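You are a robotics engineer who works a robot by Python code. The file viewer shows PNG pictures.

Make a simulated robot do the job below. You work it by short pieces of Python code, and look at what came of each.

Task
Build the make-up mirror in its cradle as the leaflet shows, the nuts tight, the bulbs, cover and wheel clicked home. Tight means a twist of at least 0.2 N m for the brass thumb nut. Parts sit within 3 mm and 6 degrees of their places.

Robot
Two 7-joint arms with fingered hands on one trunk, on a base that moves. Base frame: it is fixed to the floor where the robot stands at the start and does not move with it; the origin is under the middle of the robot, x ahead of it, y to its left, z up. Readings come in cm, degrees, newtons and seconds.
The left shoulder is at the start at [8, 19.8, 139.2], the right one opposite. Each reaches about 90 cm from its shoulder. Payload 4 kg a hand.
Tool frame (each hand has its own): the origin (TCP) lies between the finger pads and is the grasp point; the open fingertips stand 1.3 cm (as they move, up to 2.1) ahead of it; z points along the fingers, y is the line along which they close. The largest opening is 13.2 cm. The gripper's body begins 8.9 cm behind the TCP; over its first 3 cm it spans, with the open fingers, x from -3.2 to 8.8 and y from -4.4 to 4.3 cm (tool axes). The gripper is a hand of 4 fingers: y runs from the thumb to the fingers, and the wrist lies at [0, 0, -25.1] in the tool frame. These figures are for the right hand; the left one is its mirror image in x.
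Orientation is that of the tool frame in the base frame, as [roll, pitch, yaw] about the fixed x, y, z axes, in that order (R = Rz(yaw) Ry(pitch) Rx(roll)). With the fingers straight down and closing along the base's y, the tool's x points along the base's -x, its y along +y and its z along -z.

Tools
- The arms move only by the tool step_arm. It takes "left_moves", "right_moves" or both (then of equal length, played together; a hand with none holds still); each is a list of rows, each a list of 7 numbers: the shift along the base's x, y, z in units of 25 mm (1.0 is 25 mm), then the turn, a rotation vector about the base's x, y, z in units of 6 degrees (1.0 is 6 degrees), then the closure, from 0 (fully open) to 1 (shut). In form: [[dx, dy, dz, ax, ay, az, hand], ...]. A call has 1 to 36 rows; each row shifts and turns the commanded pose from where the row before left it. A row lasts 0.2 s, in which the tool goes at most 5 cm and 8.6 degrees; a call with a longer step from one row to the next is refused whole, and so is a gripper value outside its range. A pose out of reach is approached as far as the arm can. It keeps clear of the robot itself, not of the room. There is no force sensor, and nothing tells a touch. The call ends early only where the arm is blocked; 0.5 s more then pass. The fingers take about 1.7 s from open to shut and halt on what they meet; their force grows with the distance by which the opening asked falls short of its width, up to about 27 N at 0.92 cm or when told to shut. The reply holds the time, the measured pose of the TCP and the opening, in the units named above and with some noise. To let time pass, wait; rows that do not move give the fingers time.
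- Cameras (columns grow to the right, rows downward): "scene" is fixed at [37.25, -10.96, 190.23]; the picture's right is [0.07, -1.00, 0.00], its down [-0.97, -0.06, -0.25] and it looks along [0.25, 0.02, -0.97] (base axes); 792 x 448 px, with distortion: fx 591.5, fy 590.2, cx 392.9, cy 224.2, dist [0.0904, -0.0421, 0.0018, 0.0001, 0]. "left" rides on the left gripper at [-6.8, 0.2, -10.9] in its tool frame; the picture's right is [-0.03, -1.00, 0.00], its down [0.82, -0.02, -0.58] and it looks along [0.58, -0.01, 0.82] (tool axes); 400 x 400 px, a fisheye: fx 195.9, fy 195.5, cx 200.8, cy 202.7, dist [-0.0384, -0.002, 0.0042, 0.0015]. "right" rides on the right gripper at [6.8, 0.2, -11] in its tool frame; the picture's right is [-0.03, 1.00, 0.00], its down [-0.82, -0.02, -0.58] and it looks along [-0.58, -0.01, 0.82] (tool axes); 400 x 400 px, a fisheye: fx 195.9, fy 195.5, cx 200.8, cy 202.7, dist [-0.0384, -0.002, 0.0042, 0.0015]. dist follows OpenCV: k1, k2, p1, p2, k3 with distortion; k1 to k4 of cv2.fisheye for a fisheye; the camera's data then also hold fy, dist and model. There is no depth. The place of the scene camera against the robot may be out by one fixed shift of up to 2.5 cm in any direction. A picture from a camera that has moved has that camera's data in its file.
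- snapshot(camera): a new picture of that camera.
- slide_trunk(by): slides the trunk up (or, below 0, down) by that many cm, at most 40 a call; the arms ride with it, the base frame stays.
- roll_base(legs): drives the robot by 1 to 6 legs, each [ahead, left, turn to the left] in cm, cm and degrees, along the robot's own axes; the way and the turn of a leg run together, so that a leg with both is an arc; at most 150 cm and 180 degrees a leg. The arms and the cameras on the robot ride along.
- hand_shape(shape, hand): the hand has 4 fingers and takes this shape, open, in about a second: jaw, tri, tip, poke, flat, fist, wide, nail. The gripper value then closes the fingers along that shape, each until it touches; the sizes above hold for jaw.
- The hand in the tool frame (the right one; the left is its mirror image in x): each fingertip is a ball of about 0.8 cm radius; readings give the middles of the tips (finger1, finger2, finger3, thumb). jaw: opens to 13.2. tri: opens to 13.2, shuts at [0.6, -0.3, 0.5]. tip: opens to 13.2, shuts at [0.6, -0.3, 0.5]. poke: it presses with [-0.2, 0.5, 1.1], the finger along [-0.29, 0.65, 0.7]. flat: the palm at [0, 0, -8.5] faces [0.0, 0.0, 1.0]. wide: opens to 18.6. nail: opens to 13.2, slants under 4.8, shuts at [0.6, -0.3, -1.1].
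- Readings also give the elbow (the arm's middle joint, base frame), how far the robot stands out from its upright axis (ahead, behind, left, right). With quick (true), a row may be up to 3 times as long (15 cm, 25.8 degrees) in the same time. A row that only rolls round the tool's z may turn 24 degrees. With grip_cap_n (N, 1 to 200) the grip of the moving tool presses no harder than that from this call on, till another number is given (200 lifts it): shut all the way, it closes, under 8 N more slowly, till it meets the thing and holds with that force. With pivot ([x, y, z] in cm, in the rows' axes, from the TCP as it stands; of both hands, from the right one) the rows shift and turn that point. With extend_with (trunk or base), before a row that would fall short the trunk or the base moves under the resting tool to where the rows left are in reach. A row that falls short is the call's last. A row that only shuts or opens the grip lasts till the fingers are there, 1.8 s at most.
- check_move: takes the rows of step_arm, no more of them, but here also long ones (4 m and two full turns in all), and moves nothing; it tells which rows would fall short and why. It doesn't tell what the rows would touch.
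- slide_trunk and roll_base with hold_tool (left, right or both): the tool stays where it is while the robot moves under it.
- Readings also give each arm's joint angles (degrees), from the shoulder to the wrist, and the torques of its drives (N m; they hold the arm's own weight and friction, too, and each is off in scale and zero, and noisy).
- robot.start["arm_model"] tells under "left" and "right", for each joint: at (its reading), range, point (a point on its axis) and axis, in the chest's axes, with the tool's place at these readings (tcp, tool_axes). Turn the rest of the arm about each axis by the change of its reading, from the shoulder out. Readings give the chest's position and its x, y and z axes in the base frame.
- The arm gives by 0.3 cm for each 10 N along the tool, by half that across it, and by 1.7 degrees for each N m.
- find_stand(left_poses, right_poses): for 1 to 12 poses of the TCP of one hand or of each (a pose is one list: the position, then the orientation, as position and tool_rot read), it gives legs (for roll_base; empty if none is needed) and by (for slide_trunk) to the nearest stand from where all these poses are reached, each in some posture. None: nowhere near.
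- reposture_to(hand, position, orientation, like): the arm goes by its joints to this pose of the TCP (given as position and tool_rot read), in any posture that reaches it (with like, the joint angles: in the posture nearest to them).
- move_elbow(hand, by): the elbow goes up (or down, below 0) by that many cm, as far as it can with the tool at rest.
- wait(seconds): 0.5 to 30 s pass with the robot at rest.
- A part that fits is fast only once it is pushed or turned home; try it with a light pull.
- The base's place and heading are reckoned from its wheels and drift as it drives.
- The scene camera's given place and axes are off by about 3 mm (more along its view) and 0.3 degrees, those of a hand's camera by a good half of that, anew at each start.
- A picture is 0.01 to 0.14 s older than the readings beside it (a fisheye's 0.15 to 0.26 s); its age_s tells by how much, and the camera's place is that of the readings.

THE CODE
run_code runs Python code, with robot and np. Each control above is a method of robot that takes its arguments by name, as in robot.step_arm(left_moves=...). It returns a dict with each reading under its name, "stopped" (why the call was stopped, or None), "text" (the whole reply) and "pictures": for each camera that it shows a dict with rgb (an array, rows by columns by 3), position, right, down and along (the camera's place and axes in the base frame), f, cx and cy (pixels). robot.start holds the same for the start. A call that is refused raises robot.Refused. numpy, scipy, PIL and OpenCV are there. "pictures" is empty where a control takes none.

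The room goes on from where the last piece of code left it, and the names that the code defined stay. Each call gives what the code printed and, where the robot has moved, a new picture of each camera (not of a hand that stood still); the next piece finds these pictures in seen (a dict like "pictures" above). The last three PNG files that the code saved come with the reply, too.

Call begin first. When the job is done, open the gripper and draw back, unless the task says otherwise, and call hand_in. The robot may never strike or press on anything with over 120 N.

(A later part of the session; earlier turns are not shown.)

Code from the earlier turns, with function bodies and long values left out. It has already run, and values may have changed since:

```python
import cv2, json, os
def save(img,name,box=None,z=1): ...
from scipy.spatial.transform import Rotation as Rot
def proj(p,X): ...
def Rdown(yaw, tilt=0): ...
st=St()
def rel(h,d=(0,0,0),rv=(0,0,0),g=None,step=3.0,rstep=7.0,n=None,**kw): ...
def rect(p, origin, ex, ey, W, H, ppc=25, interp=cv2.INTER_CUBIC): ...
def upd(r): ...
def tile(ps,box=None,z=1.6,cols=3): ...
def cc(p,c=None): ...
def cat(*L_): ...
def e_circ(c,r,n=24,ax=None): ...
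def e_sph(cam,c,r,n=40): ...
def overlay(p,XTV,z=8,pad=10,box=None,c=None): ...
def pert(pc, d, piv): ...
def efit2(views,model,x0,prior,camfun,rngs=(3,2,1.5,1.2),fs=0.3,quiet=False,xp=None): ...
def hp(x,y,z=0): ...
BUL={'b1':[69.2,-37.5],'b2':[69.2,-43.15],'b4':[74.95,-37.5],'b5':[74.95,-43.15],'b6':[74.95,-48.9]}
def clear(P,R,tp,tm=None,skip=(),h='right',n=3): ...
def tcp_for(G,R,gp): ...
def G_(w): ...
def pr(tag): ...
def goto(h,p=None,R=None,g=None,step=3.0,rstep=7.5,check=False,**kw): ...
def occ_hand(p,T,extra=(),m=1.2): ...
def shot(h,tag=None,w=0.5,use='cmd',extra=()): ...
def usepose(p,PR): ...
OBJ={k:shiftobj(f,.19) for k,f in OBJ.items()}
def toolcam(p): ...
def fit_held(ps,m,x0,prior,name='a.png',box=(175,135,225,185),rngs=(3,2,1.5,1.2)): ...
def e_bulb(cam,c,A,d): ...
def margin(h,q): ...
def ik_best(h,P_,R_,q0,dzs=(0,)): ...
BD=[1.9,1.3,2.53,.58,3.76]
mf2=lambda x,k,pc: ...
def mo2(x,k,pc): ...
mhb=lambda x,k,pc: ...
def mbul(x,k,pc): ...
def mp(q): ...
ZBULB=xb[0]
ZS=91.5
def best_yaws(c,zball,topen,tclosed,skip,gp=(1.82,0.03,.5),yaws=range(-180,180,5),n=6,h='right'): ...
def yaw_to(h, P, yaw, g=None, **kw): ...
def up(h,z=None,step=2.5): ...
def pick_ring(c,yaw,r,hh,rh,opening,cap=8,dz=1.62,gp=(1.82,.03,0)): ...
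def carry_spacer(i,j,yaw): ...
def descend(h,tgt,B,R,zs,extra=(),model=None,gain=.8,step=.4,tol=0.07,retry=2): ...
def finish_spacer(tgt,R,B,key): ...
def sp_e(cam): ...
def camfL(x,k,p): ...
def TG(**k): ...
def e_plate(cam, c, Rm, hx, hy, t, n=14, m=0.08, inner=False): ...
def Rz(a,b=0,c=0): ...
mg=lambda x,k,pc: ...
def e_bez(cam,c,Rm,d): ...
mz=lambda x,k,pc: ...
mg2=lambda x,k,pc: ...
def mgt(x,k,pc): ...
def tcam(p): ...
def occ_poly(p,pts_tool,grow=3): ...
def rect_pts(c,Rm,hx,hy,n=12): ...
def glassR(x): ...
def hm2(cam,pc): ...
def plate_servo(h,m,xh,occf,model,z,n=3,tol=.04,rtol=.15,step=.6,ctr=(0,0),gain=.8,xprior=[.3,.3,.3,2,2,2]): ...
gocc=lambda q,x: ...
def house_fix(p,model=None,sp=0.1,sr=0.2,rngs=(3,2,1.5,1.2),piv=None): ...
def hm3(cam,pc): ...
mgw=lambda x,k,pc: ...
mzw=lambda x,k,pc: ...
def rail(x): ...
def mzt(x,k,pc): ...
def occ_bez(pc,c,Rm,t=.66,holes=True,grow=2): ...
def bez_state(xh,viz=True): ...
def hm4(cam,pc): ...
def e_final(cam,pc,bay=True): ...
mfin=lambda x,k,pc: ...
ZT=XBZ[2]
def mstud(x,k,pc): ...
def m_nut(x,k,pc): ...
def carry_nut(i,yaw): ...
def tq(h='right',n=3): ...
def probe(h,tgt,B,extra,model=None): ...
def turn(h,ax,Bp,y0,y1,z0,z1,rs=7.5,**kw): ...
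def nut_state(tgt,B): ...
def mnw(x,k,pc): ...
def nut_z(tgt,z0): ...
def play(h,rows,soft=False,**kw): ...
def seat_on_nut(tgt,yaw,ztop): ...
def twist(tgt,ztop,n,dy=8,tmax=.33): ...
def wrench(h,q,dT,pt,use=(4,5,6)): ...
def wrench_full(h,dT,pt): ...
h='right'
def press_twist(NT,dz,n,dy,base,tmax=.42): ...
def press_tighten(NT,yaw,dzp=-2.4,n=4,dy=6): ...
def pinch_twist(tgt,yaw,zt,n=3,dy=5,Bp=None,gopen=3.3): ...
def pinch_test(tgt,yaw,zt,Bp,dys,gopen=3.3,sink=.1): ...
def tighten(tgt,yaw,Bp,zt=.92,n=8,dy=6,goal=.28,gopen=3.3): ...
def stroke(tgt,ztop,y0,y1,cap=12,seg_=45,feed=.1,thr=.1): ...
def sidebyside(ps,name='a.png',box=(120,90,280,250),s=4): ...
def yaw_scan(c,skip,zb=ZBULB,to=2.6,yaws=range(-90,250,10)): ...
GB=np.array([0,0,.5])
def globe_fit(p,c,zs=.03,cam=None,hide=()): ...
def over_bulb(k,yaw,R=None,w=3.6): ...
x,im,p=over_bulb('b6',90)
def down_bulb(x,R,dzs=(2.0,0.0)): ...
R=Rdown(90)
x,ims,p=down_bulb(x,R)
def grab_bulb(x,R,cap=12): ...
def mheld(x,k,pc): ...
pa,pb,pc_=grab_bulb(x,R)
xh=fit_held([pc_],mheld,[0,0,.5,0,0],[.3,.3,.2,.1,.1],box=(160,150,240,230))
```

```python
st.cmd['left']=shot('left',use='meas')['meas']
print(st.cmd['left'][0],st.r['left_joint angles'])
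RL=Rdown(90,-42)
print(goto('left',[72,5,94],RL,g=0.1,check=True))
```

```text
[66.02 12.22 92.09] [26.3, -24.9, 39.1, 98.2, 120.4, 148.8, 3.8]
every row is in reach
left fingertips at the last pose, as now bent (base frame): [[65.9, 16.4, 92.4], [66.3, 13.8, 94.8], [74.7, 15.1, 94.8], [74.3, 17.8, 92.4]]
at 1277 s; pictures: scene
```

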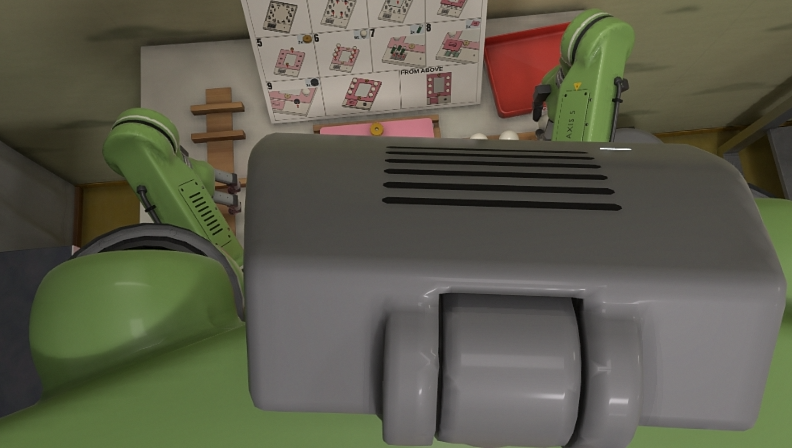

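```python
goto('left',[72,6,94],RL,g=0.1); st.yaw['left']=90
up(h,93.5)
SOCK={n:hp(a,b) for n,(a,b) in dict(FL=(6.6,8.2),ML=(0,8.2),NL=(-6.6,8.2),FR=(6.6,-8.2),MR=(0,-8.2),NR=(-6.6,-8.2)).items()}
for k in SOCK: SOCK[k][2]=ZT
print(SOCK)
S=SOCK['FL']; 
def stem_tip(xh): A=np.array([xh[3],xh[4],1.]); A/=np.linalg.norm(A); return np.array(xh[:3])+A*BD[4],A
B,A=stem_tip(xh); R=Rdown(90); P=tcp_for(S+[0,0,1.5],R,B)
goto(h,[P[0],P[1],93.5],R); goto(h,P,R,step=1.5)
p=shot(h,extra=[(*xh[:3],2.1)]); house_fix(p); pl=shot('left')
print(st.r['left_joint angles'],st.r['right_joint angles'])
uv=proj(cc(pl),S[None]+[0,0,3])[0]; print(uv)
save(tile([pl],box=(int(uv[0])-45,int(uv[1])-45,int(uv[0])+45,int(uv[1])+45),z=9,cols=1),'a.png')
```

```text
{'FL': array([76.9 , -9.91, 82.72]), 'ML': array([70.3 , -9.88, 82.72]), 'NL': array([63.7 , -9.86, 82.72]), 'FR': array([ 76.84, -26.31,  82.72]), 'MR': array([ 70.24, -26.28,  82.72]), 'NR': array([ 63.64, -26.26,  82.72])}
fix [ 0.14 -0.08 -0.01 -0.36  0.12 -0.08] vs meas [ 0.02  0.05  0.   -0.19 -0.05  0.07] med 0.20 n 192
[35.6, -14.0, 53.8, 57.3, 144.7, 163.1, -96.4] [-38.1, 15.5, 23.4, 59.7, 137.7, 122.4, -4.6]
[230.9  170.15]
at 1287 s; pictures: scene, right, left, a.png
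```

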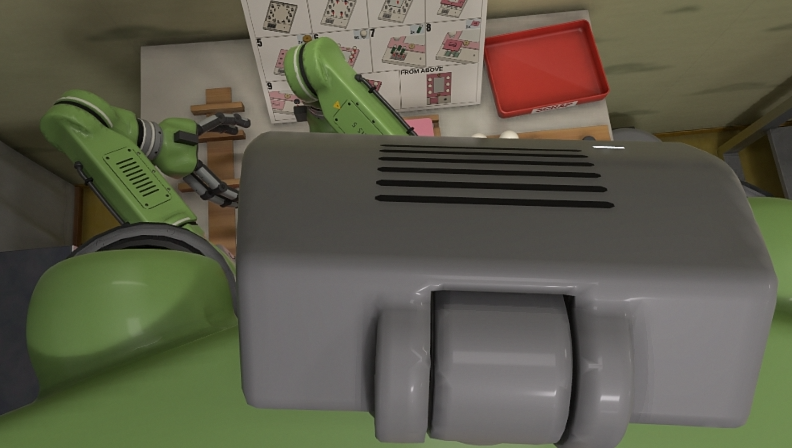

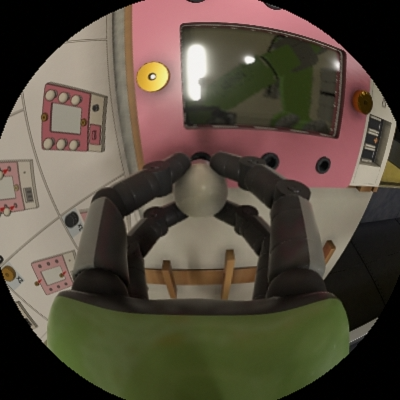

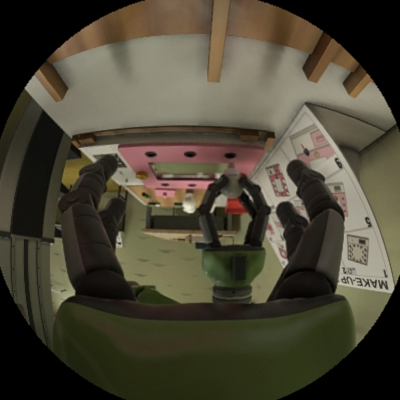

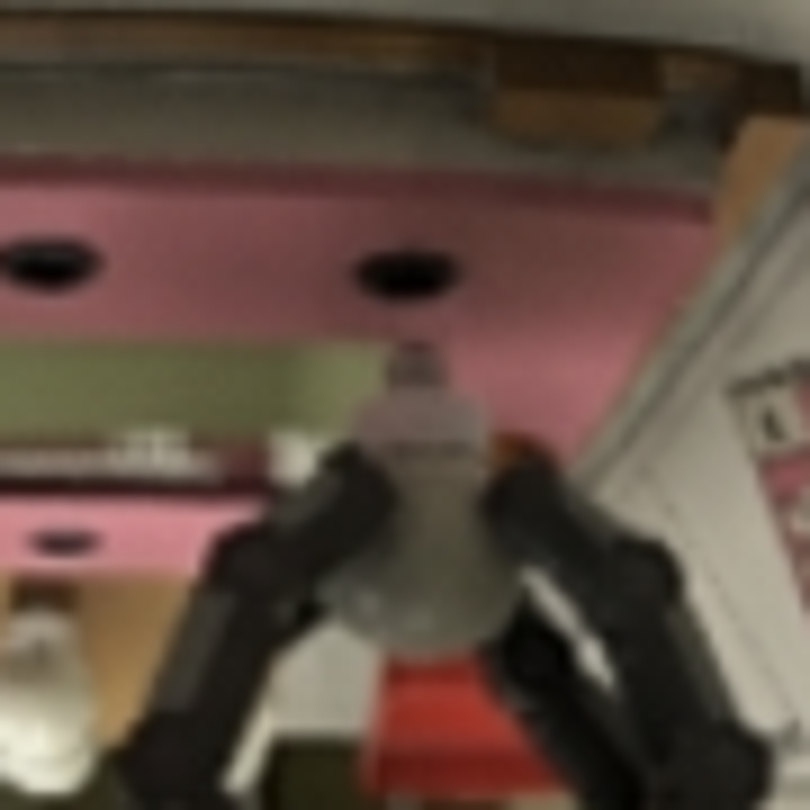

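```python
def left_fix(pl):
    # fit the left camera to the six socket rims
    pl['occ']=None
    def m(x,k,pc): return cat(*[e_circ(SOCK[n],1.0,20) for n in st.free])
    q=usepose(pl,pl['meas']); q['occ']=None
    cf=lambda x,k,q_: pert(cc(q_),x,q['tool'][0])
    d=efit2([q],lambda x,k,pc:cat(m(x,k,pc),st.hm(pc['position'],pc)),np.zeros(6),[.2]*3+[.3]*3,cf,rngs=(3,2,1.5,1.2),quiet=True)
    print('left fix',d,'med %.2f n %d'%(st.med,st.n)); pl['cam']=cf(d,0,q); return pl['cam']
st.free=['FL','ML','NL']
def side(c,S,half=4.,ppc=60,zc=2.5,mark=None):
    # vertical plane through S, seen from +v : right = -u, down = -z
    im=rect(c,[S[0]+half,S[1],S[2]+zc+half],[-1,0,0],[0,0,-1],2*half,2*half,ppc).copy()
    x0=int(half*ppc); cv2.line(im,(x0,0),(x0,im.shape[0]),(0,255,255),1); y0=int((zc+half)*ppc); cv2.line(im,(0,y0),(im.shape[1],y0),(0,255,255),1)
    if mark is not None:
        X,T,v=mark; cam=c['position']; t=(S[1]-cam[1])/(X[:,1]-cam[1]); Y=cam+(X-cam)*t[:,None]
        for y,vv in zip(Y,v):
            if vv: cv2.circle(im,(int((S[0]+half-y[0])*ppc),int((S[2]+zc+half-y[2])*ppc)),1,(255,0,0),-1)
    return im
cl=left_fix(pl)
def bulb_w(p,xh):
    P_,R_=p['true']; B,A=stem_tip(xh); return P_+R_.apply(xh[:3]),R_.apply(A)
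c_,A_=bulb_w(p,xh); print('model globe',c_-S,'axis',A_,'tip',c_+A_*BD[4]-S)
save(np.hstack([side(cl,S),side(cl,S,mark=e_bulb(cl['position'],c_,A_,BD))]),'a.png')
```

```text
left fix [ 0.07  0.06 -0.19 -0.1  -0.03 -0.03] med 0.21 n 373
model globe [-0.   -0.09  5.24] axis [ 0.03 -0.   -1.  ] tip [ 0.12 -0.11  1.48]
at 1287 s; pictures: a.png
```

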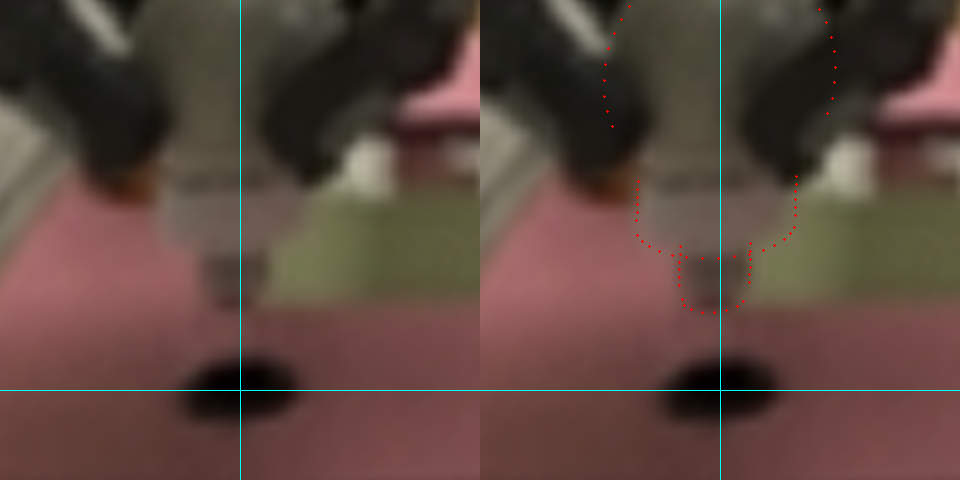

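```python
def upright(R,A):
    a=R.apply(A); rv=np.cross(a,[0,0,-1.]); return Rot.from_rotvec(rv)*R
B,A=stem_tip(xh); R=upright(Rdown(90),A)
ex=[(*xh[:3],2.1)]
ims,e=descend(h,S,B,R,[.8,.3],extra=ex,tol=.05)
base=tq(h,3)
for dz in (0,-.3,-.6):
    goto(h,tcp_for(S+[0,0,dz],R,B),R,step=.3); p,e,c=probe(h,S,B,ex); print(dz,'tip',e,'F',wrench_full(h,tq(h,1)-base,S))
    if e[2]-dz>.2: break
pl=shot('left'); cl=left_fix(pl); c_,A_=bulb_w(p,xh)
save(np.hstack([side(cl,S),side(cl,S,mark=e_bulb(cl['position'],c_,A_,BD))]),'a.png')
```

```text
dz 0.8 err [ 0.21 -0.09  0.  ] med 0.16
 dz 0.8 err [ 0.04 -0.12  0.03] med 0.18
 dz 0.8 err [-0.06  0.03 -0.04] med 0.22
 dz 0.3 err [-0.02  0.05 -0.04] med 0.18
 dz 0.3 err [ 0.09  0.05 -0.13] med 0.18
 dz 0.3 err [-0.06 -0.07 -0.16] med 0.18
0 tip [-0.08  0.01 -0.04] F [ 0.19  0.28 -0.16 -0.  ]
-0.3 tip [-0.07  0.03 -0.33] F [-0.22 -0.06 -0.16  0.04]
-0.6 tip [-0.08  0.03 -0.61] F [-0.36 -0.27  0.18  0.03]
left fix [ 0.05  0.12 -0.13 -0.02 -0.03  0.12] med 0.20 n 381
at 1302 s; pictures: scene, right, a.png
```

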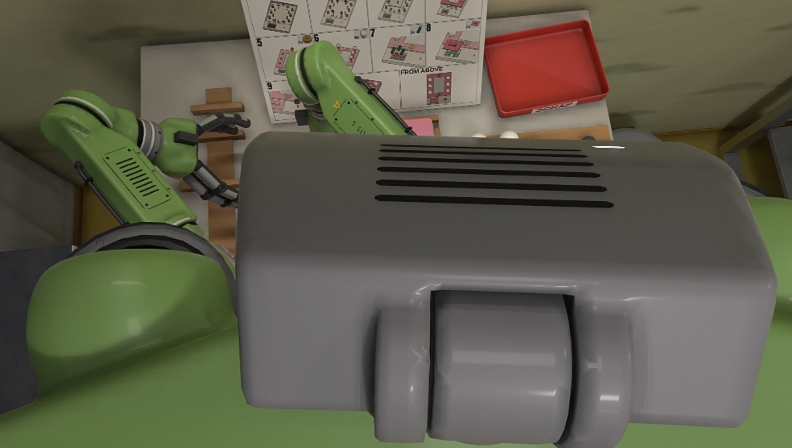

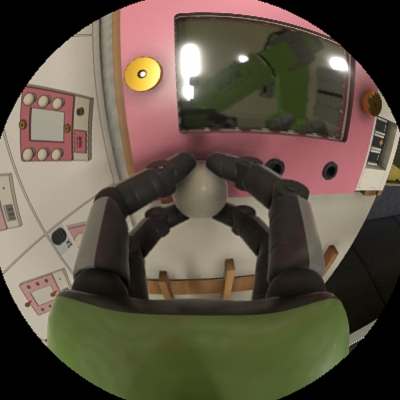

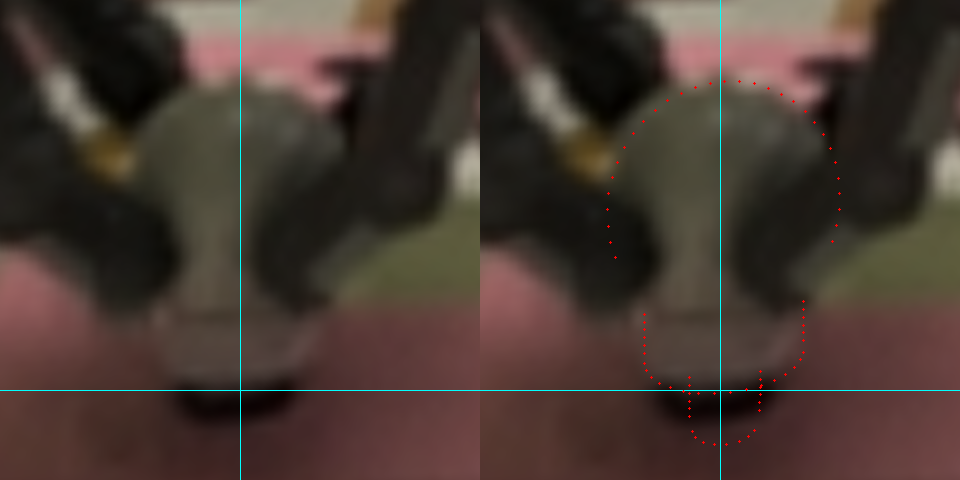

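```python
def globe_w(p,x0,S):
    q=dict(p['cam']); x,im=globe_fit(p,x0,zs=.3,cam=q); return x-S
def push_steps(S,B,R,dzs,base,xh,fmax=18):
    ex=[(*xh[:3],2.1)]
    for dz in dzs:
        goto(h,tcp_for(S+[0,0,dz],R,B),R,step=.2); T0=np.array(st.r['right_joint torques']); p,e,c=probe(h,S,B,ex); F=wrench_full(h,tq(h,1)-base,S)
        p['occ']=occ_hand(p,p['tips'],()); g=globe_w(p,bulb_w(p,xh)[0],S)
        print(dz,'tip',e,'F0 %.1f'%wrench_full(h,T0-base,S)[2],'F',F[:3],'globe',g,'tips',p['tips'][:,1])
        if abs(F[2])>fmax: break
    return p
p=push_steps(S,B,R,[-.8,-1.0,-1.2,-1.4,-1.6],base,xh)
pl=shot('left'); cl=left_fix(pl); c_,A_=bulb_w(p,xh)
save(np.hstack([side(cl,S),side(cl,S,mark=e_bulb(cl['position'],S+[0,0,2.53],np.array([0,0,-1.]),BD))]),'a.png')
```

```text
-0.8 tip [-0.04  0.07 -0.79] F0 -0.0 F [ 0.2  -0.83  0.18] globe [-0.19  0.91  1.98] tips [ 0.86  1.02 -1.12 -0.63]
-1.0 tip [-0.05  0.02 -1.07] F0 -1.4 F [-0.1  -2.63  0.43] globe [ 0.07 -0.27  3.06] tips [ 0.86  1.02 -1.12 -0.63]
-1.2 tip [-0.08  0.03 -1.22] F0 -1.2 F [ 0.34 -1.01 -1.03] globe [ 0.04 -0.28  2.93] tips [ 0.8   0.99 -1.06 -0.63]
-1.4 tip [-0.09  0.09 -1.26] F0 -5.5 F [ 1.09 -0.39 -5.85] globe [-0.03 -0.18  2.93] tips [ 0.8   0.99 -0.91 -0.55]
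-1.6 tip [-0.09  0.08 -1.26] F0 -9.2 F [ 1.38 -0.62 -7.66] globe [-0.02 -0.12  2.92] tips [ 0.8   0.99 -0.91 -0.55]
left fix [ 0.11 -0.04 -0.17 -0.11  0.16 -0.1 ] med 0.20 n 374
at 1310 s; pictures: scene, right, a.png
```

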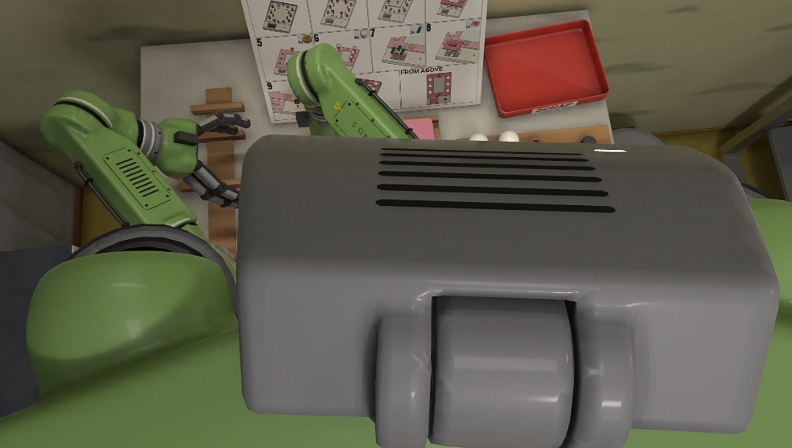

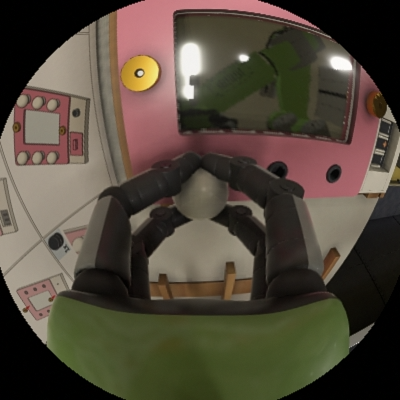

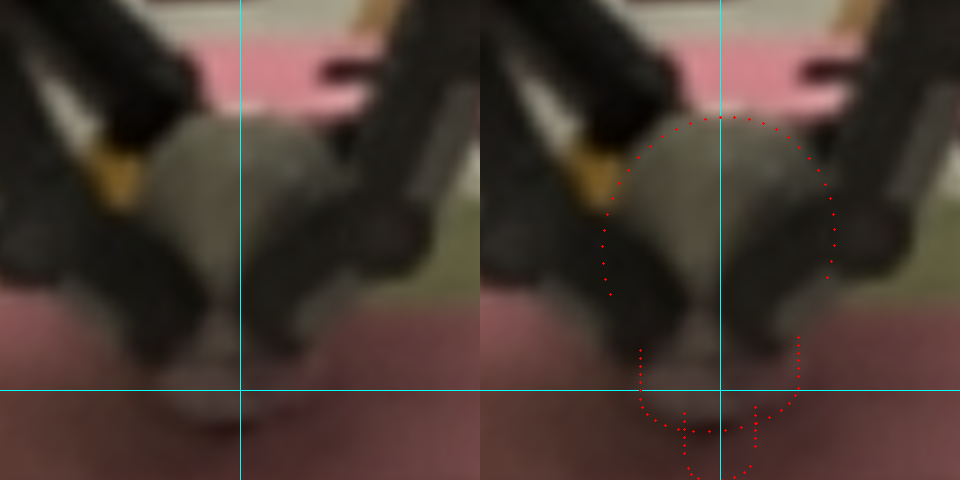

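```python
print(p['tips'])
goto(h,tcp_for(S+[0,0,-1.25],R,B),R,step=.3); rel(h,g=G_(3.8))
p=shot(h,extra=ex); house_fix(p); p['occ']=occ_hand(p,p['tips'],())
x,im=globe_fit(p,S+[0,0,2.7],zs=.3,cam=p['cam']); print('globe',x-S,st.med,st.sd)
pl=shot('left'); cl=left_fix(pl)
save(np.hstack([side(cl,S),side(cl,S,mark=e_bulb(cl['position'],S+[0,0,2.53],np.array([0,0,-1.]),BD))]),'a.png'); save(im,'b.png')
```

```text
[[ 1.83  0.8   0.22]
 [-1.84  0.99  0.29]
 [-1.73 -0.91  0.33]
 [ 1.92 -0.55  0.36]]
fix [-0.11  0.05 -0.07 -0.56 -0.04 -0.01] vs meas [ 0.08  0.04  0.   -0.15 -0.2   0.04] med 0.19 n 160
globe [-0.03  0.02  2.77] 0.15366636233375452 [0.01 0.01 0.03]
left fix [ 0.01  0.01 -0.15 -0.1   0.14  0.06] med 0.19 n 374
at 1313 s; pictures: scene, right, a.png, b.png
```

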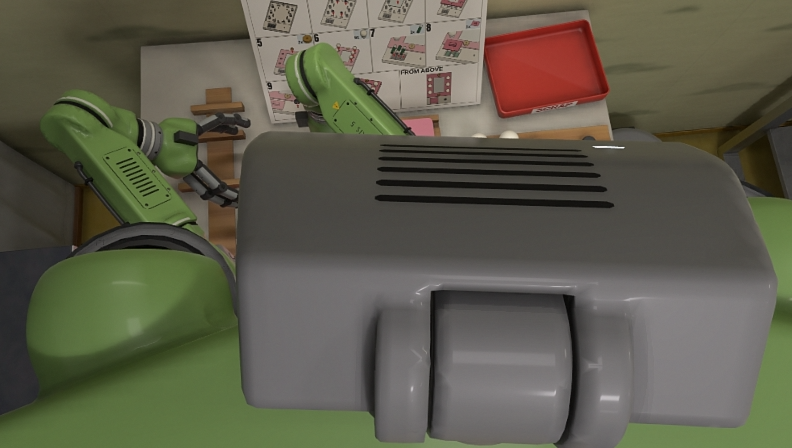

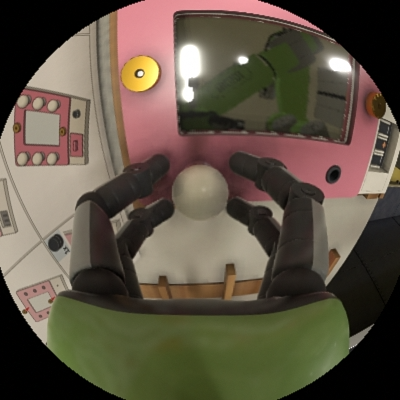

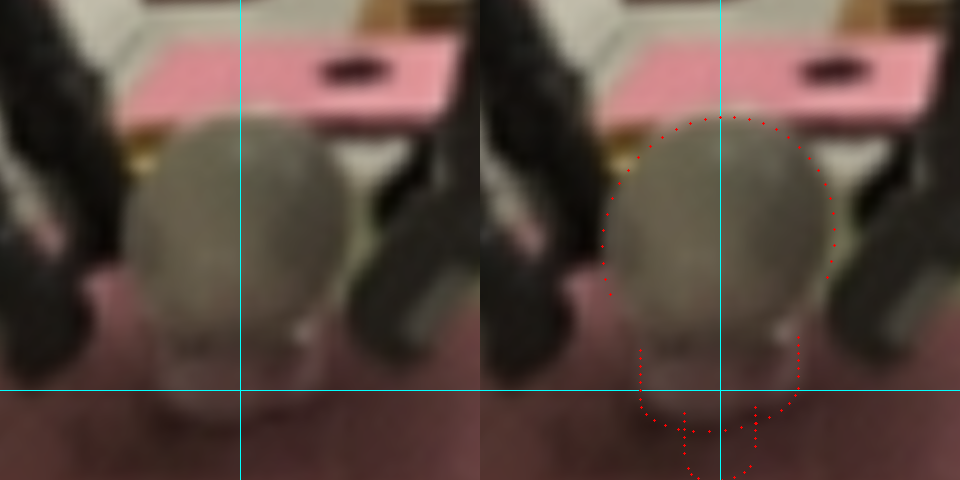

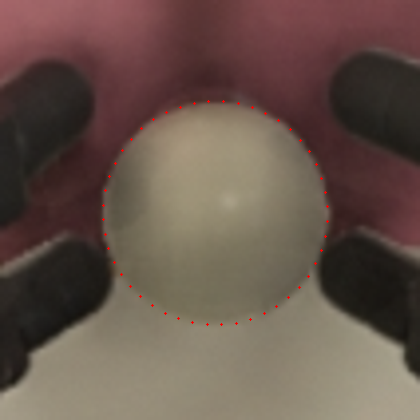

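```python
BP=np.array([1.8,0,1.2])
def press_top(C,R,dzs,fmax=24,Bp=BP,extra=(),g=1):
    # C : the point to be pressed (top of the thing)
    goto(h,tcp_for(C+[0,0,.6],R,Bp),R,step=1)
    for k in range(2):
        p,e,c=probe(h,C+[0,0,.6],Bp,extra); P_,R_=st.cmd[h]; st.cmd[h]=(P_+e*.8,R_); goto(h,tcp_for(C+[0,0,.6],R,Bp),R,step=.5)
    base=tq(h,3)
    for dz in dzs:
        goto(h,tcp_for(C+[0,0,dz],R,Bp),R,step=.2); T0=np.array(st.r['right_joint torques']); p,e,c=probe(h,C,Bp,extra); F=wrench_full(h,tq(h,1)-base,C)
        print(' cmd',dz,'at',e,'F0 %.1f'%wrench_full(h,T0-base,C)[2],'F',F[:3],'tipz',p['tips'][[0,3],2])
        if abs(F[2])>fmax or np.linalg.norm(F[:2])>8: break
    goto(h,tcp_for(C+[0,0,.8],R,Bp),R,step=.5)
    return p
R=Rdown(90); rel(h,[0,0,4],step=1); rel(h,g=1,grip_cap_n=200)
C=S+[0,0,2.7+1.9]; goto(h,tcp_for(C+[0,0,1.2],R,BP),R,step=1)
p=press_top(C,R,[.1,-.1,-.3,-.5,-.7,-.9,-1.1,-1.3],extra=[(1.8,0,3.2,2.1)])
pl=shot('left'); cl=left_fix(pl)
save(np.hstack([side(cl,S),side(cl,S,mark=e_bulb(cl['position'],S+[0,0,2.53],np.array([0,0,-1.]),BD))]),'a.png'); save(tile([p],box=(140,110,260,230),z=4,cols=1),'b.png')
```

```text
cmd 0.1 at [-0.07  0.05  0.24] F0 -5.2 F [-0.03  1.15 -5.77] tipz [0.47 0.39]
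 cmd -0.1 at [-0.09  0.04  0.23] F0 -8.3 F [-0.96  0.33 -7.64] tipz [0.47 0.39]
 cmd -0.3 at [-0.06  0.06  0.23] F0 -11.6 F [  1.44   2.95 -12.02] tipz [0.47 0.39]
 cmd -0.5 at [-0.05  0.05  0.24] F0 -16.6 F [  2.98   2.64 -16.72] tipz [0.47 0.39]
 cmd -0.7 at [-0.04  0.08  0.2 ] F0 -19.2 F [  5.49   3.59 -19.9 ] tipz [0.47 0.39]
 cmd -0.9 at [-0.02  0.07  0.18] F0 -24.5 F [  4.91   5.01 -23.76] tipz [0.47 0.39]
 cmd -1.1 at [-0.02  0.08  0.17] F0 -27.5 F [  5.86   5.91 -27.55] tipz [0.4  0.32]
left fix [ 0.    0.09 -0.13 -0.05  0.13 -0.01] med 0.20 n 364
at 1333 s; pictures: scene, right, a.png, b.png
```

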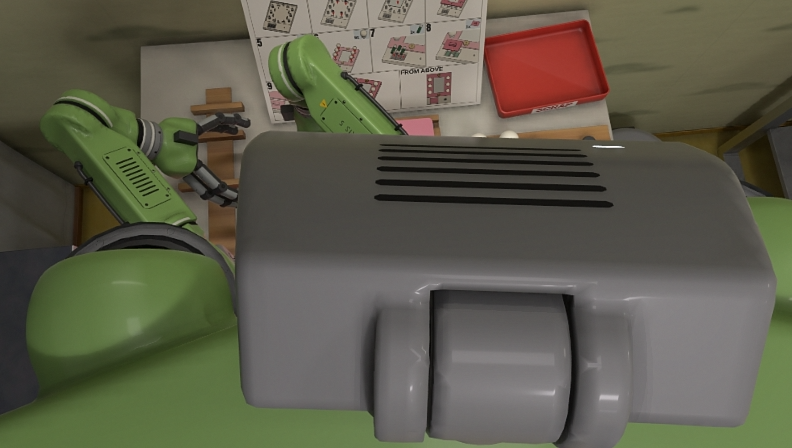

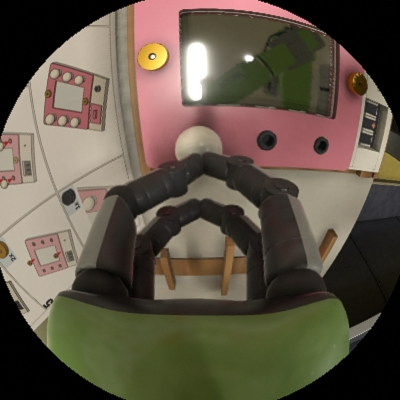

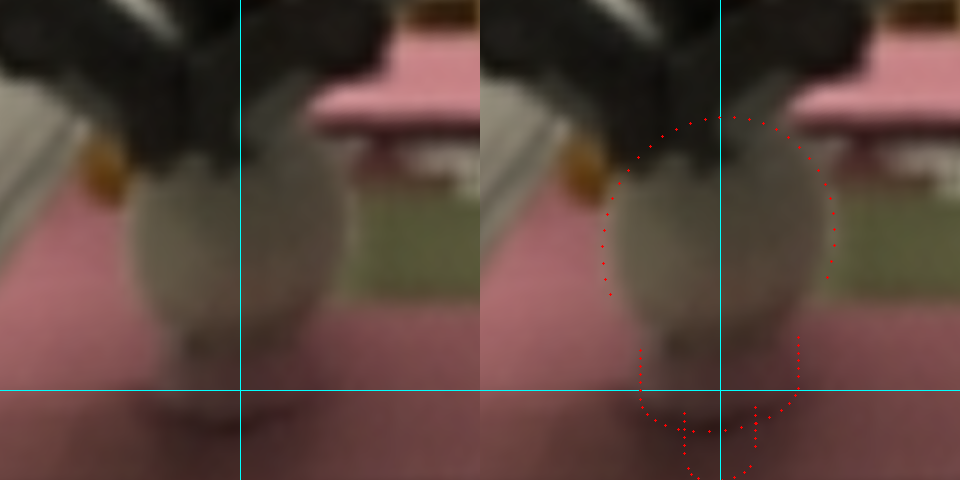

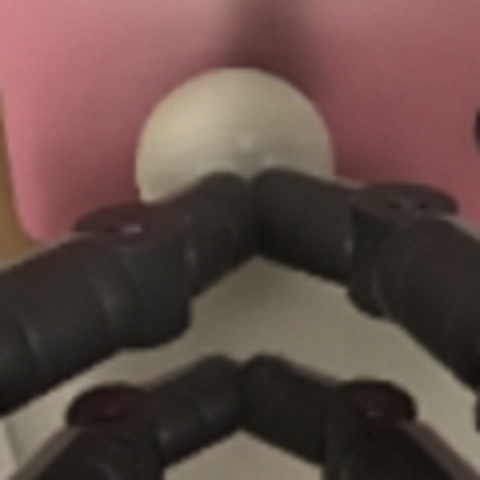

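```python
def pull_bulb(S,R,dzs=(.15,.3,.45),cap=8,zc=2.65):
    G=S+[0,0,zc]; Bg=np.array([0,.12,.5]); rel(h,g=G_(3.7))
    goto(h,tcp_for(G+[0,0,3.3],R,Bg),R,step=1); p,e,c=probe(h,G+[0,0,3.3],Bg,[(0,0,3.8,2.1)]); P_,R_=st.cmd[h]; st.cmd[h]=(P_+e*.8,R_)
    goto(h,tcp_for(G+[0,0,3.3],R,Bg),R,step=.5); goto(h,tcp_for(G,R,Bg),R,step=.7)
    p,e,c=probe(h,G,Bg,[(0,0,.5,2.1)]); p['occ']=occ_hand(p,p['tips'],()); x,im=globe_fit(p,G,zs=.3,cam=p['cam']); print('before: globe',x-S,'e',e)
    rel(h,g=1,grip_cap_n=cap); base=tq(h,2); Fs=[]
    for dz in dzs:
        goto(h,tcp_for(G+[0,0,dz],R,Bg),R,step=.15); p,e,c=probe(h,G,Bg,[(0,0,.5,2.1)]); F=wrench_full(h,tq(h,1)-base,G); Fs.append(F[2])
        print(' pull',dz,'at',e,'F',F[:3],'tips',p['tips'][:,1])
        if F[2]>4.5: break
    goto(h,tcp_for(G,R,Bg),R,step=.2); rel(h,g=G_(3.7))
    p,e,c=probe(h,G,Bg,[(0,0,.5,2.1)]); p['occ']=occ_hand(p,p['tips'],()); x,im=globe_fit(p,G,zs=.3,cam=p['cam']); print('after: globe',x-S)
    return Fs
Fs=pull_bulb(S,R)
```

```text
before: globe [-0.03  0.05  2.72] e [-0.02  0.03 -0.06]
 pull 0.15 at [-0.13  0.01 -0.1 ] F [-1.63  0.14  3.78] tips [ 1.41  1.52 -1.66 -1.34]
 pull 0.3 at [-0.11  0.   -0.05] F [0.69 1.   5.87] tips [ 1.41  1.52 -1.66 -1.34]
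after: globe [-0.04  0.03  2.72]
at 1347 s; pictures: scene, right
```

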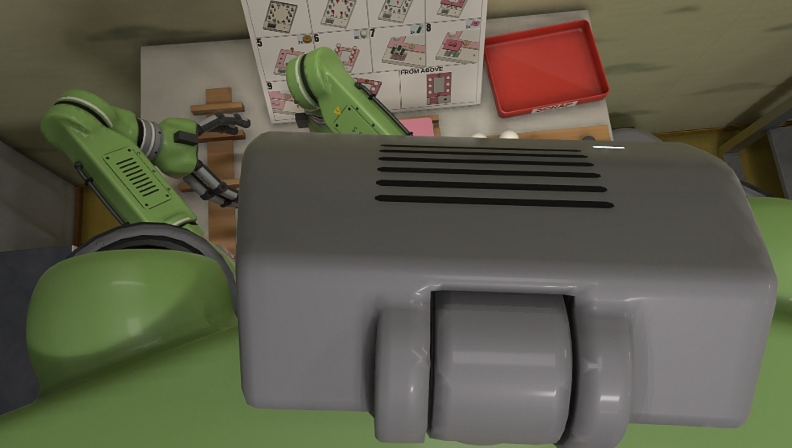

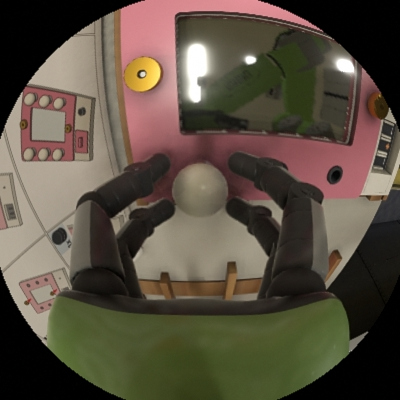

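```python
up(h,93,step=1.2)
def sph(c,r): c=np.array(c,float); return lambda X: np.linalg.norm(X-c,axis=1)-r
OBJ.pop('b6'); OBJ['FL']=sph(SOCK['FL']+[0,0,2.65],1.9); st.free=['ML','NL']
GB=np.array([0,.13,.5])
for t in (0,5,8,12):
    R=Rot.from_euler('y',t,degrees=True)*Rdown(90); c=np.array([*BUL['b5'],ZBULB]); P=tcp_for(c,R,GB)
    print(t,R.apply([0,0,1]),clear(P,R,2.55,skip=('b5',)),clear(P+[0,0,1],R,2.55,skip=('b5',))[:1])
R=Rot.from_euler('y',8,degrees=True)*Rdown(90)
def over_bulb(k,R,w=3.6,z0=93):
    c=np.array([*BUL[k],ZBULB]); P=tcp_for(c,R,GB)
    goto(h,[P[0],P[1],z0],R,g=G_(w)); goto(h,P+[0,0,4.2],R,step=1.5)
    p=shot(h); x,im=globe_fit(p,c); print('globe',x,'d',x-c,'med %.2f n %d'%(st.med,st.n),'dev',p['dev'],st.r['right_joint angles'])
    assert np.linalg.norm(x-c)<.6 and st.med<.4
    return x,im,p
x,im,p=over_bulb('b5',R); x,ims,p=down_bulb(x,R,(2.6,1.4,0)); save(np.hstack(ims),'a.png')
```

```text
0 [ 0.  0. -1.] [(0.17, 'b2'), (1.34, 'b5h'), (1.92, 'b1')] [(0.8, 'b2')]
5 [-0.09  0.   -1.  ] [(0.46, 'b2'), (1.38, 'b5h'), (2.0, 'b4')] [(1.09, 'b2')]
8 [-0.14  0.   -0.99] [(0.65, 'b2'), (1.31, 'b5h'), (2.0, 'b4')] [(1.26, 'b2')]
12 [-0.21  0.   -0.98] [(0.89, 'b2'), (1.21, 'b5h'), (2.0, 'b4')] [(1.46, 'b2')]
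globe [ 75.42 -42.78  84.66] d [0.11 0.12 0.09] med 0.34 n 44 dev [-0.17 -0.07 -0.26 -0.12  0.22 -0.26] [4.0, -10.7, 47.0, 64.7, 125.2, 140.2, -58.7]
 dz 2.6 globe [ 75.47 -42.76  84.7 ] d [0.06 0.03 0.04] med 0.23 n 47 dev [-0.26 -0.15 -0.14 -0.1   0.24 -0.22]
 dz 1.4 globe [ 75.31 -42.75  84.7 ] d [-0.16  0.01  0.04] med 0.22 n 47 dev [-0.07 -0.08 -0.12 -0.07  0.11 -0.26]
 dz 0 globe [ 75.27 -42.71  84.71] d [-0.04  0.04  0.04] med 0.22 n 44 dev [-0.06 -0.24 -0.11 -0.03  0.24 -0.26]
at 1358 s; pictures: scene, right, a.png
```

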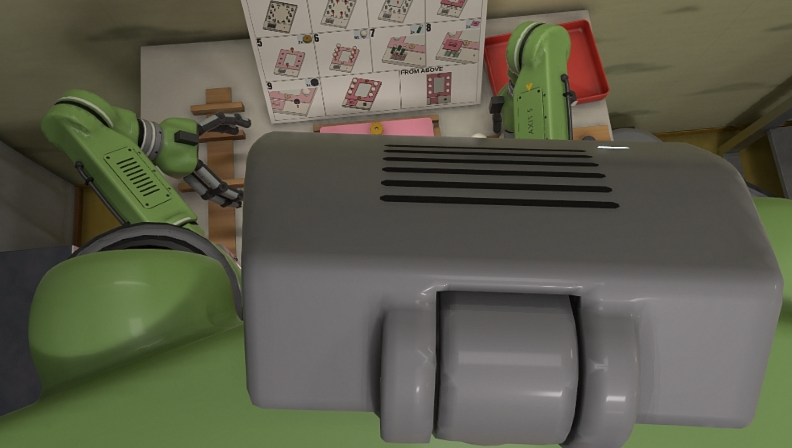

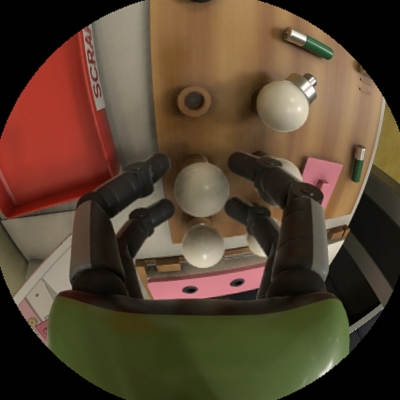

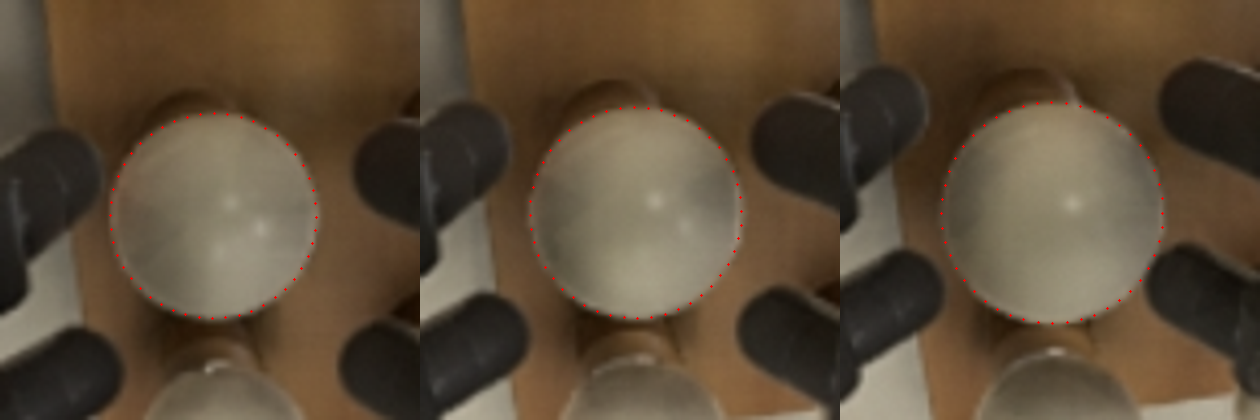

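```python
def held_est(pa,pb,pc_,R):
    A0=R.inv().apply([0,0,-1.])
    def gl(p):
        q=toolcam(p); q['occ']=occ_hand(p,p['tips'],(),m=1.0)
        m=lambda x,k,pc: e_sph(pc['position'],x[:3],1.9,48)
        return efit2([q],m,[0,.13,.42],[.3,.3,.03],lambda x,k,p:p,rngs=(4,2.5,1.5,1.2),quiet=True)
    ga,gb=gl(pa),gl(pb); print('globe open',ga,'shut',gb)
    d=gb-ga; a0=[A0[0]/A0[2]-d[0]/4.5,A0[1]/A0[2]-d[1]/4.5]
    q=toolcam(pc_); q['occ']=occ_hand(pc_,pc_['tips'],(),m=1.0)
    x=efit2([q],mheld,[*gb,*a0],[.1,.1,.04,.02,.02],lambda x,k,p:p,rngs=(2.5,1.5,1.2),quiet=True); print('prior tilt',a0,'held',x,'med %.2f'%st.med)
    return x,overlay(q,mheld(x,0,q),z=400,box=(160,150,240,230))
def grab_bulb(x,R,cap=8):
    goto(h,tcp_for(x,R,GB),R,step=.3); pa=shot(h)
    rel(h,g=1,grip_cap_n=cap); pb=shot(h,w=.7); print(pb['tips'][:,1])
    rel(h,[0,0,2.4],step=.6); up(h,93.5,step=1.5); pc_=shot(h); print(pc_['tips'][:,1])
    return pa,pb,pc_
pa,pb,pc_=grab_bulb(x,R); xh,im=held_est(pa,pb,pc_,R); save(im,'a.png'); OBJ.pop('b5')
```

```text
[ 1.52  1.5  -1.54 -1.44]
[ 1.52  1.5  -1.54 -1.44]
globe open [0.08 0.08 0.41] shut [0.03 0.05 0.39]
prior tilt [np.float64(0.010182240538787166), np.float64(-0.1330812163963236)] held [ 0.02  0.1   0.41 -0.01 -0.12] med 0.17
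at 1364 s; pictures: scene, right, a.png
```

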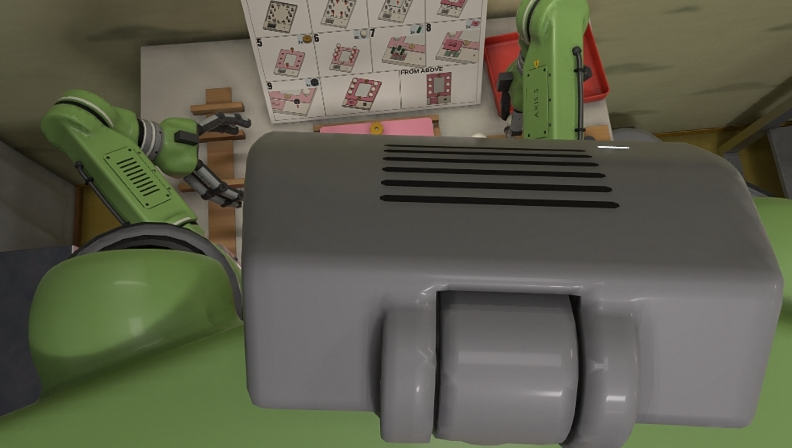

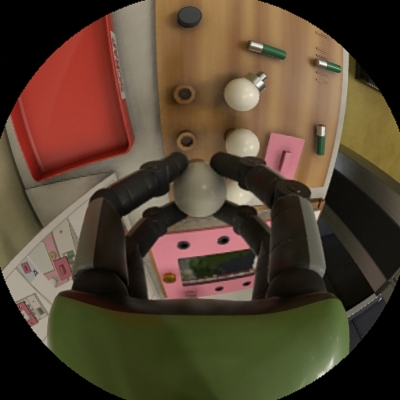

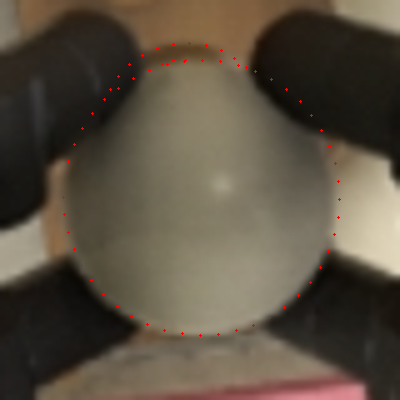

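```python
def enter(name,R0,xh):
    S=SOCK[name]; B,A=stem_tip(xh); R=upright(R0,A); P=tcp_for(S+[0,0,1.5],R,B); ex=[(*xh[:3],2.1)]
    print('clear',clear(tcp_for(S+[0,0,-1.3],R,B),R,2.6,skip=('bezel','deck')))
    goto(h,[P[0],P[1],93.5],R); goto(h,P,R,step=1.5)
    ims,e=descend(h,S,B,R,[1.5,.7,.3],extra=ex,tol=.07,retry=1)
    pl=shot('left'); cl=left_fix(pl); c_,A_=bulb_w(ims[-1],xh)
    save(np.hstack([side(cl,S),side(cl,S,mark=e_bulb(cl['position'],c_,A_,BD))]),'a.png')
    base=tq(h,2); ok=True
    for dz in (0,-.2,-.5):
        goto(h,tcp_for(S+[0,0,dz],R,B),R,step=.3); p,e,c=probe(h,S,B,ex); F=wrench_full(h,tq(h,1)-base,S); print(dz,'tip',e,'F',F[:3])
        if e[2]-dz>.2 or F[2]<-2.5: ok=False; break
    return S,B,R,base,ok
S,B,R,base,ok=enter('FR',R,xh); print(ok,st.r['right_joint angles'])
```

```text
clear [(3.5, 'board'), (4.76, 'leaflet'), (5.39, 'stud1')]
 dz 1.5 err [-0.24 -0.2   0.04] med 0.18
 dz 1.5 err [-0.   -0.02 -0.01] med 0.20
 dz 0.7 err [-0.13 -0.1  -0.01] med 0.19
 dz 0.7 err [-0.02 -0.02  0.03] med 0.18
 dz 0.3 err [ 0.07  0.11 -0.03] med 0.19
 dz 0.3 err [ 0.05 -0.01 -0.07] med 0.18
left fix [ 0.05  0.07 -0.1  -0.1   0.07 -0.03] med 0.22 n 367
0 tip [ 0.02  0.15 -0.07] F [-0.05 -0.07 -0.46]
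-0.2 tip [ 0.09  0.11 -0.27] F [ 0.03  0.08 -0.1 ]
-0.5 tip [ 0.02  0.1  -0.54] F [-0.34 -0.4  -0.38]
True [-18.9, 2.5, 30.5, 65.1, 133.1, 132.1, -29.7]
at 1382 s; pictures: scene, right, a.png
```

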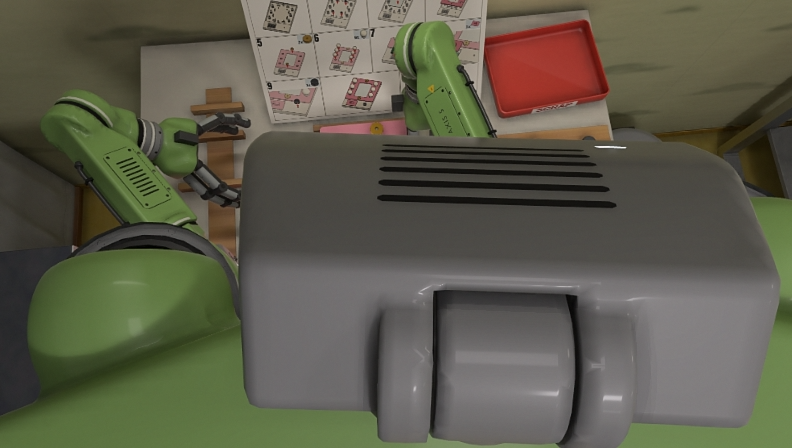

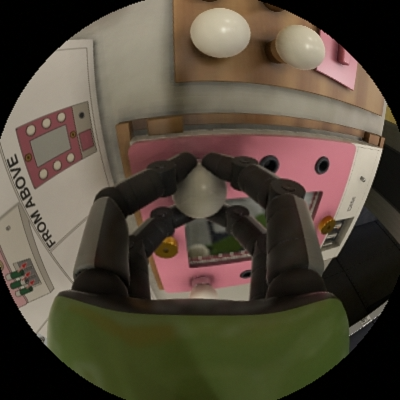

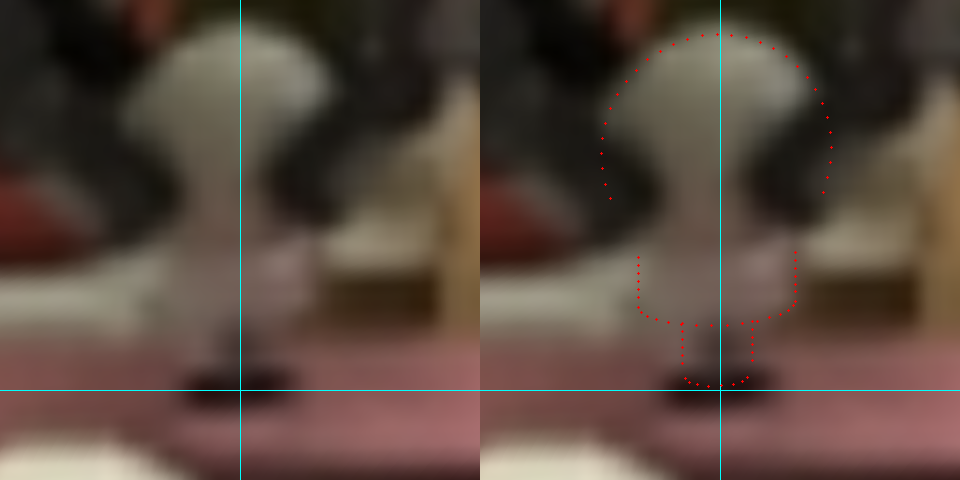

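```python
def seat(S,B,R,base,xh,dzs=(-.8,-1.0,-1.15,-1.3,-1.45,-1.6,-1.75),fmax=9):
    ex=[(*xh[:3],2.1)]
    for dz in dzs:
        goto(h,tcp_for(S+[0,0,dz],R,B),R,step=.2); T0=np.array(st.r['right_joint torques']); p,e,c=probe(h,S,B,ex); F=wrench_full(h,np.array(st.r['right_joint torques'])-base,S)
        print(dz,'tip',e,'F0 %.1f'%wrench_full(h,T0-base,S)[2],'F',F[:3],'tips',p['tips'][:,1])
        if -F[2]>fmax: break
    z0=e[2]; held=False
    for dz in (z0+.1,z0+.25,z0+.4):
        goto(h,tcp_for(S+[0,0,dz],R,B),R,step=.2); p,e,c=probe(h,S,B,ex); F=wrench_full(h,tq(h,1)-base,S); print('pull %.2f'%dz,'tip',e,'F',F[:3])
        if F[2]>3.5: held=True; break
    goto(h,tcp_for(S+[0,0,z0],R,B),R,step=.2); rel(h,g=G_(3.7))
    p,e,c=probe(h,S,B,ex); p['occ']=occ_hand(p,p['tips'],()); x,im=globe_fit(p,S+[0,0,2.7],zs=.3,cam=p['cam']); print('globe',x-S,'held',held)
    return held,x-S
held,g=seat(S,B,R,base,xh)
```

```text
-0.8 tip [ 0.02  0.11 -0.76] F0 -0.9 F [-0.35 -0.43 -0.51] tips [ 0.93  0.84 -0.76 -0.79]
-1.0 tip [ 0.08  0.06 -0.98] F0 0.1 F [ 0.47 -0.79 -0.22] tips [ 0.92  0.82 -0.76 -0.89]
-1.15 tip [ 0.06  0.07 -1.08] F0 -1.3 F [-0.02 -0.5  -0.93] tips [ 0.92  0.83 -0.76 -0.89]
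-1.3 tip [-0.04  0.11 -1.16] F0 -3.7 F [ 0.43  1.55 -3.43] tips [ 0.92  0.83 -0.76 -0.78]
-1.45 tip [-0.03  0.1  -1.19] F0 -5.3 F [ 0.72  0.51 -5.72] tips [ 0.92  0.83 -0.78 -0.78]
-1.6 tip [-0.02  0.1  -1.19] F0 -7.7 F [ 1.52  0.85 -8.72] tips [ 0.88  0.83 -0.74 -0.78]
-1.75 tip [-0.01  0.11 -1.22] F0 -10.5 F [ 2.33 -0.67 -9.81] tips [ 0.88  0.83 -0.74 -0.78]
pull -1.12 tip [-0.08  0.08 -1.15] F [-1.07 -1.04  0.6 ]
pull -0.97 tip [-0.1   0.1  -1.12] F [ 0.27 -0.52  3.02]
pull -0.82 tip [-0.09  0.08 -1.09] F [ 0.06 -1.49  6.72]
globe [-0.    0.04  2.87] held True
at 1399 s; pictures: scene, right
```

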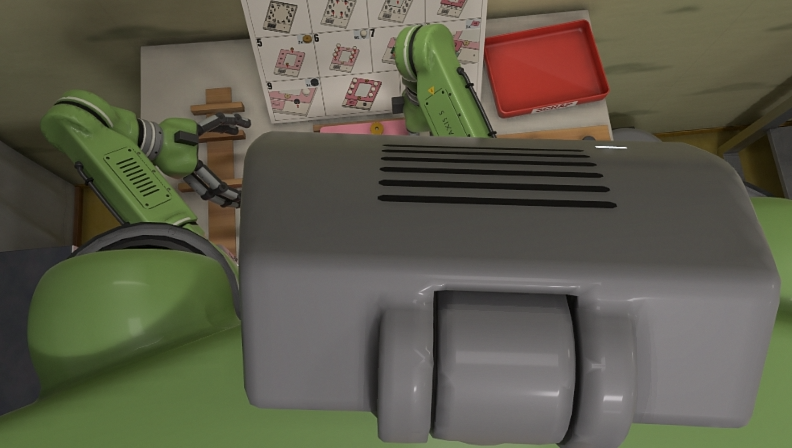

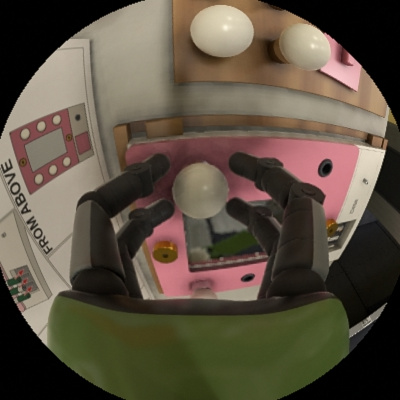

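```python
def top_press_bulb(S,dzs=(.2,-.1,-.4,-.7),fmax=17):
    R=Rdown(90); rel(h,[0,0,4.2],step=1); C=S+[0,0,4.6]; goto(h,tcp_for(C+[0,0,1.6],R,BP),R,step=1); rel(h,g=1,grip_cap_n=200)
    T=np.mean([upd(robot.wait(seconds=.5)) and 0 or np.array(st.r['right_fingertips']) for _ in range(1)],0) if False else np.array(st.r['right_fingertips'])
    Bp=np.array([1.8,T[[0,3],1].mean(),1.2]); print('press point',Bp)
    p=press_top(C,R,dzs,fmax=fmax,Bp=Bp,extra=[(1.8,0,3.2,2.1)]); up(h,93.5,step=1.5); return p
p=top_press_bulb(S)
OBJ['FR']=sph(SOCK['FR']+[0,0,2.65],1.9)
for k in ('b1','b2','b4'):
    print(k,[(y,d) for y,d in yaw_scan(BUL[k],(k,k+'h'),yaws=(0,90))])
```

```text
press point [1.8  0.16 1.2 ]
 cmd 0.2 at [0.02 0.01 0.29] F0 0.4 F [-0.22 -0.05 -0.78] tipz [0.44 0.45]
 cmd -0.1 at [-0.    0.01  0.27] F0 -5.7 F [ 0.88 -1.25 -5.69] tipz [0.46 0.45]
 cmd -0.4 at [-0.01  0.03  0.21] F0 -13.6 F [  3.33   0.03 -12.34] tipz [0.46 0.45]
 cmd -0.7 at [0.   0.04 0.17] F0 -21.2 F [  4.05   2.43 -18.51] tipz [0.46 0.45]
b1 [(0, (-0.03, 'b2')), (90, (0.08, 'b4'))]
b2 [(0, (-0.03, 'b1')), (90, (1.77, 'b1'))]
b4 [(0, (1.75, 'b5h')), (90, (0.08, 'b1'))]
at 1416 s; pictures: scene, right
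```

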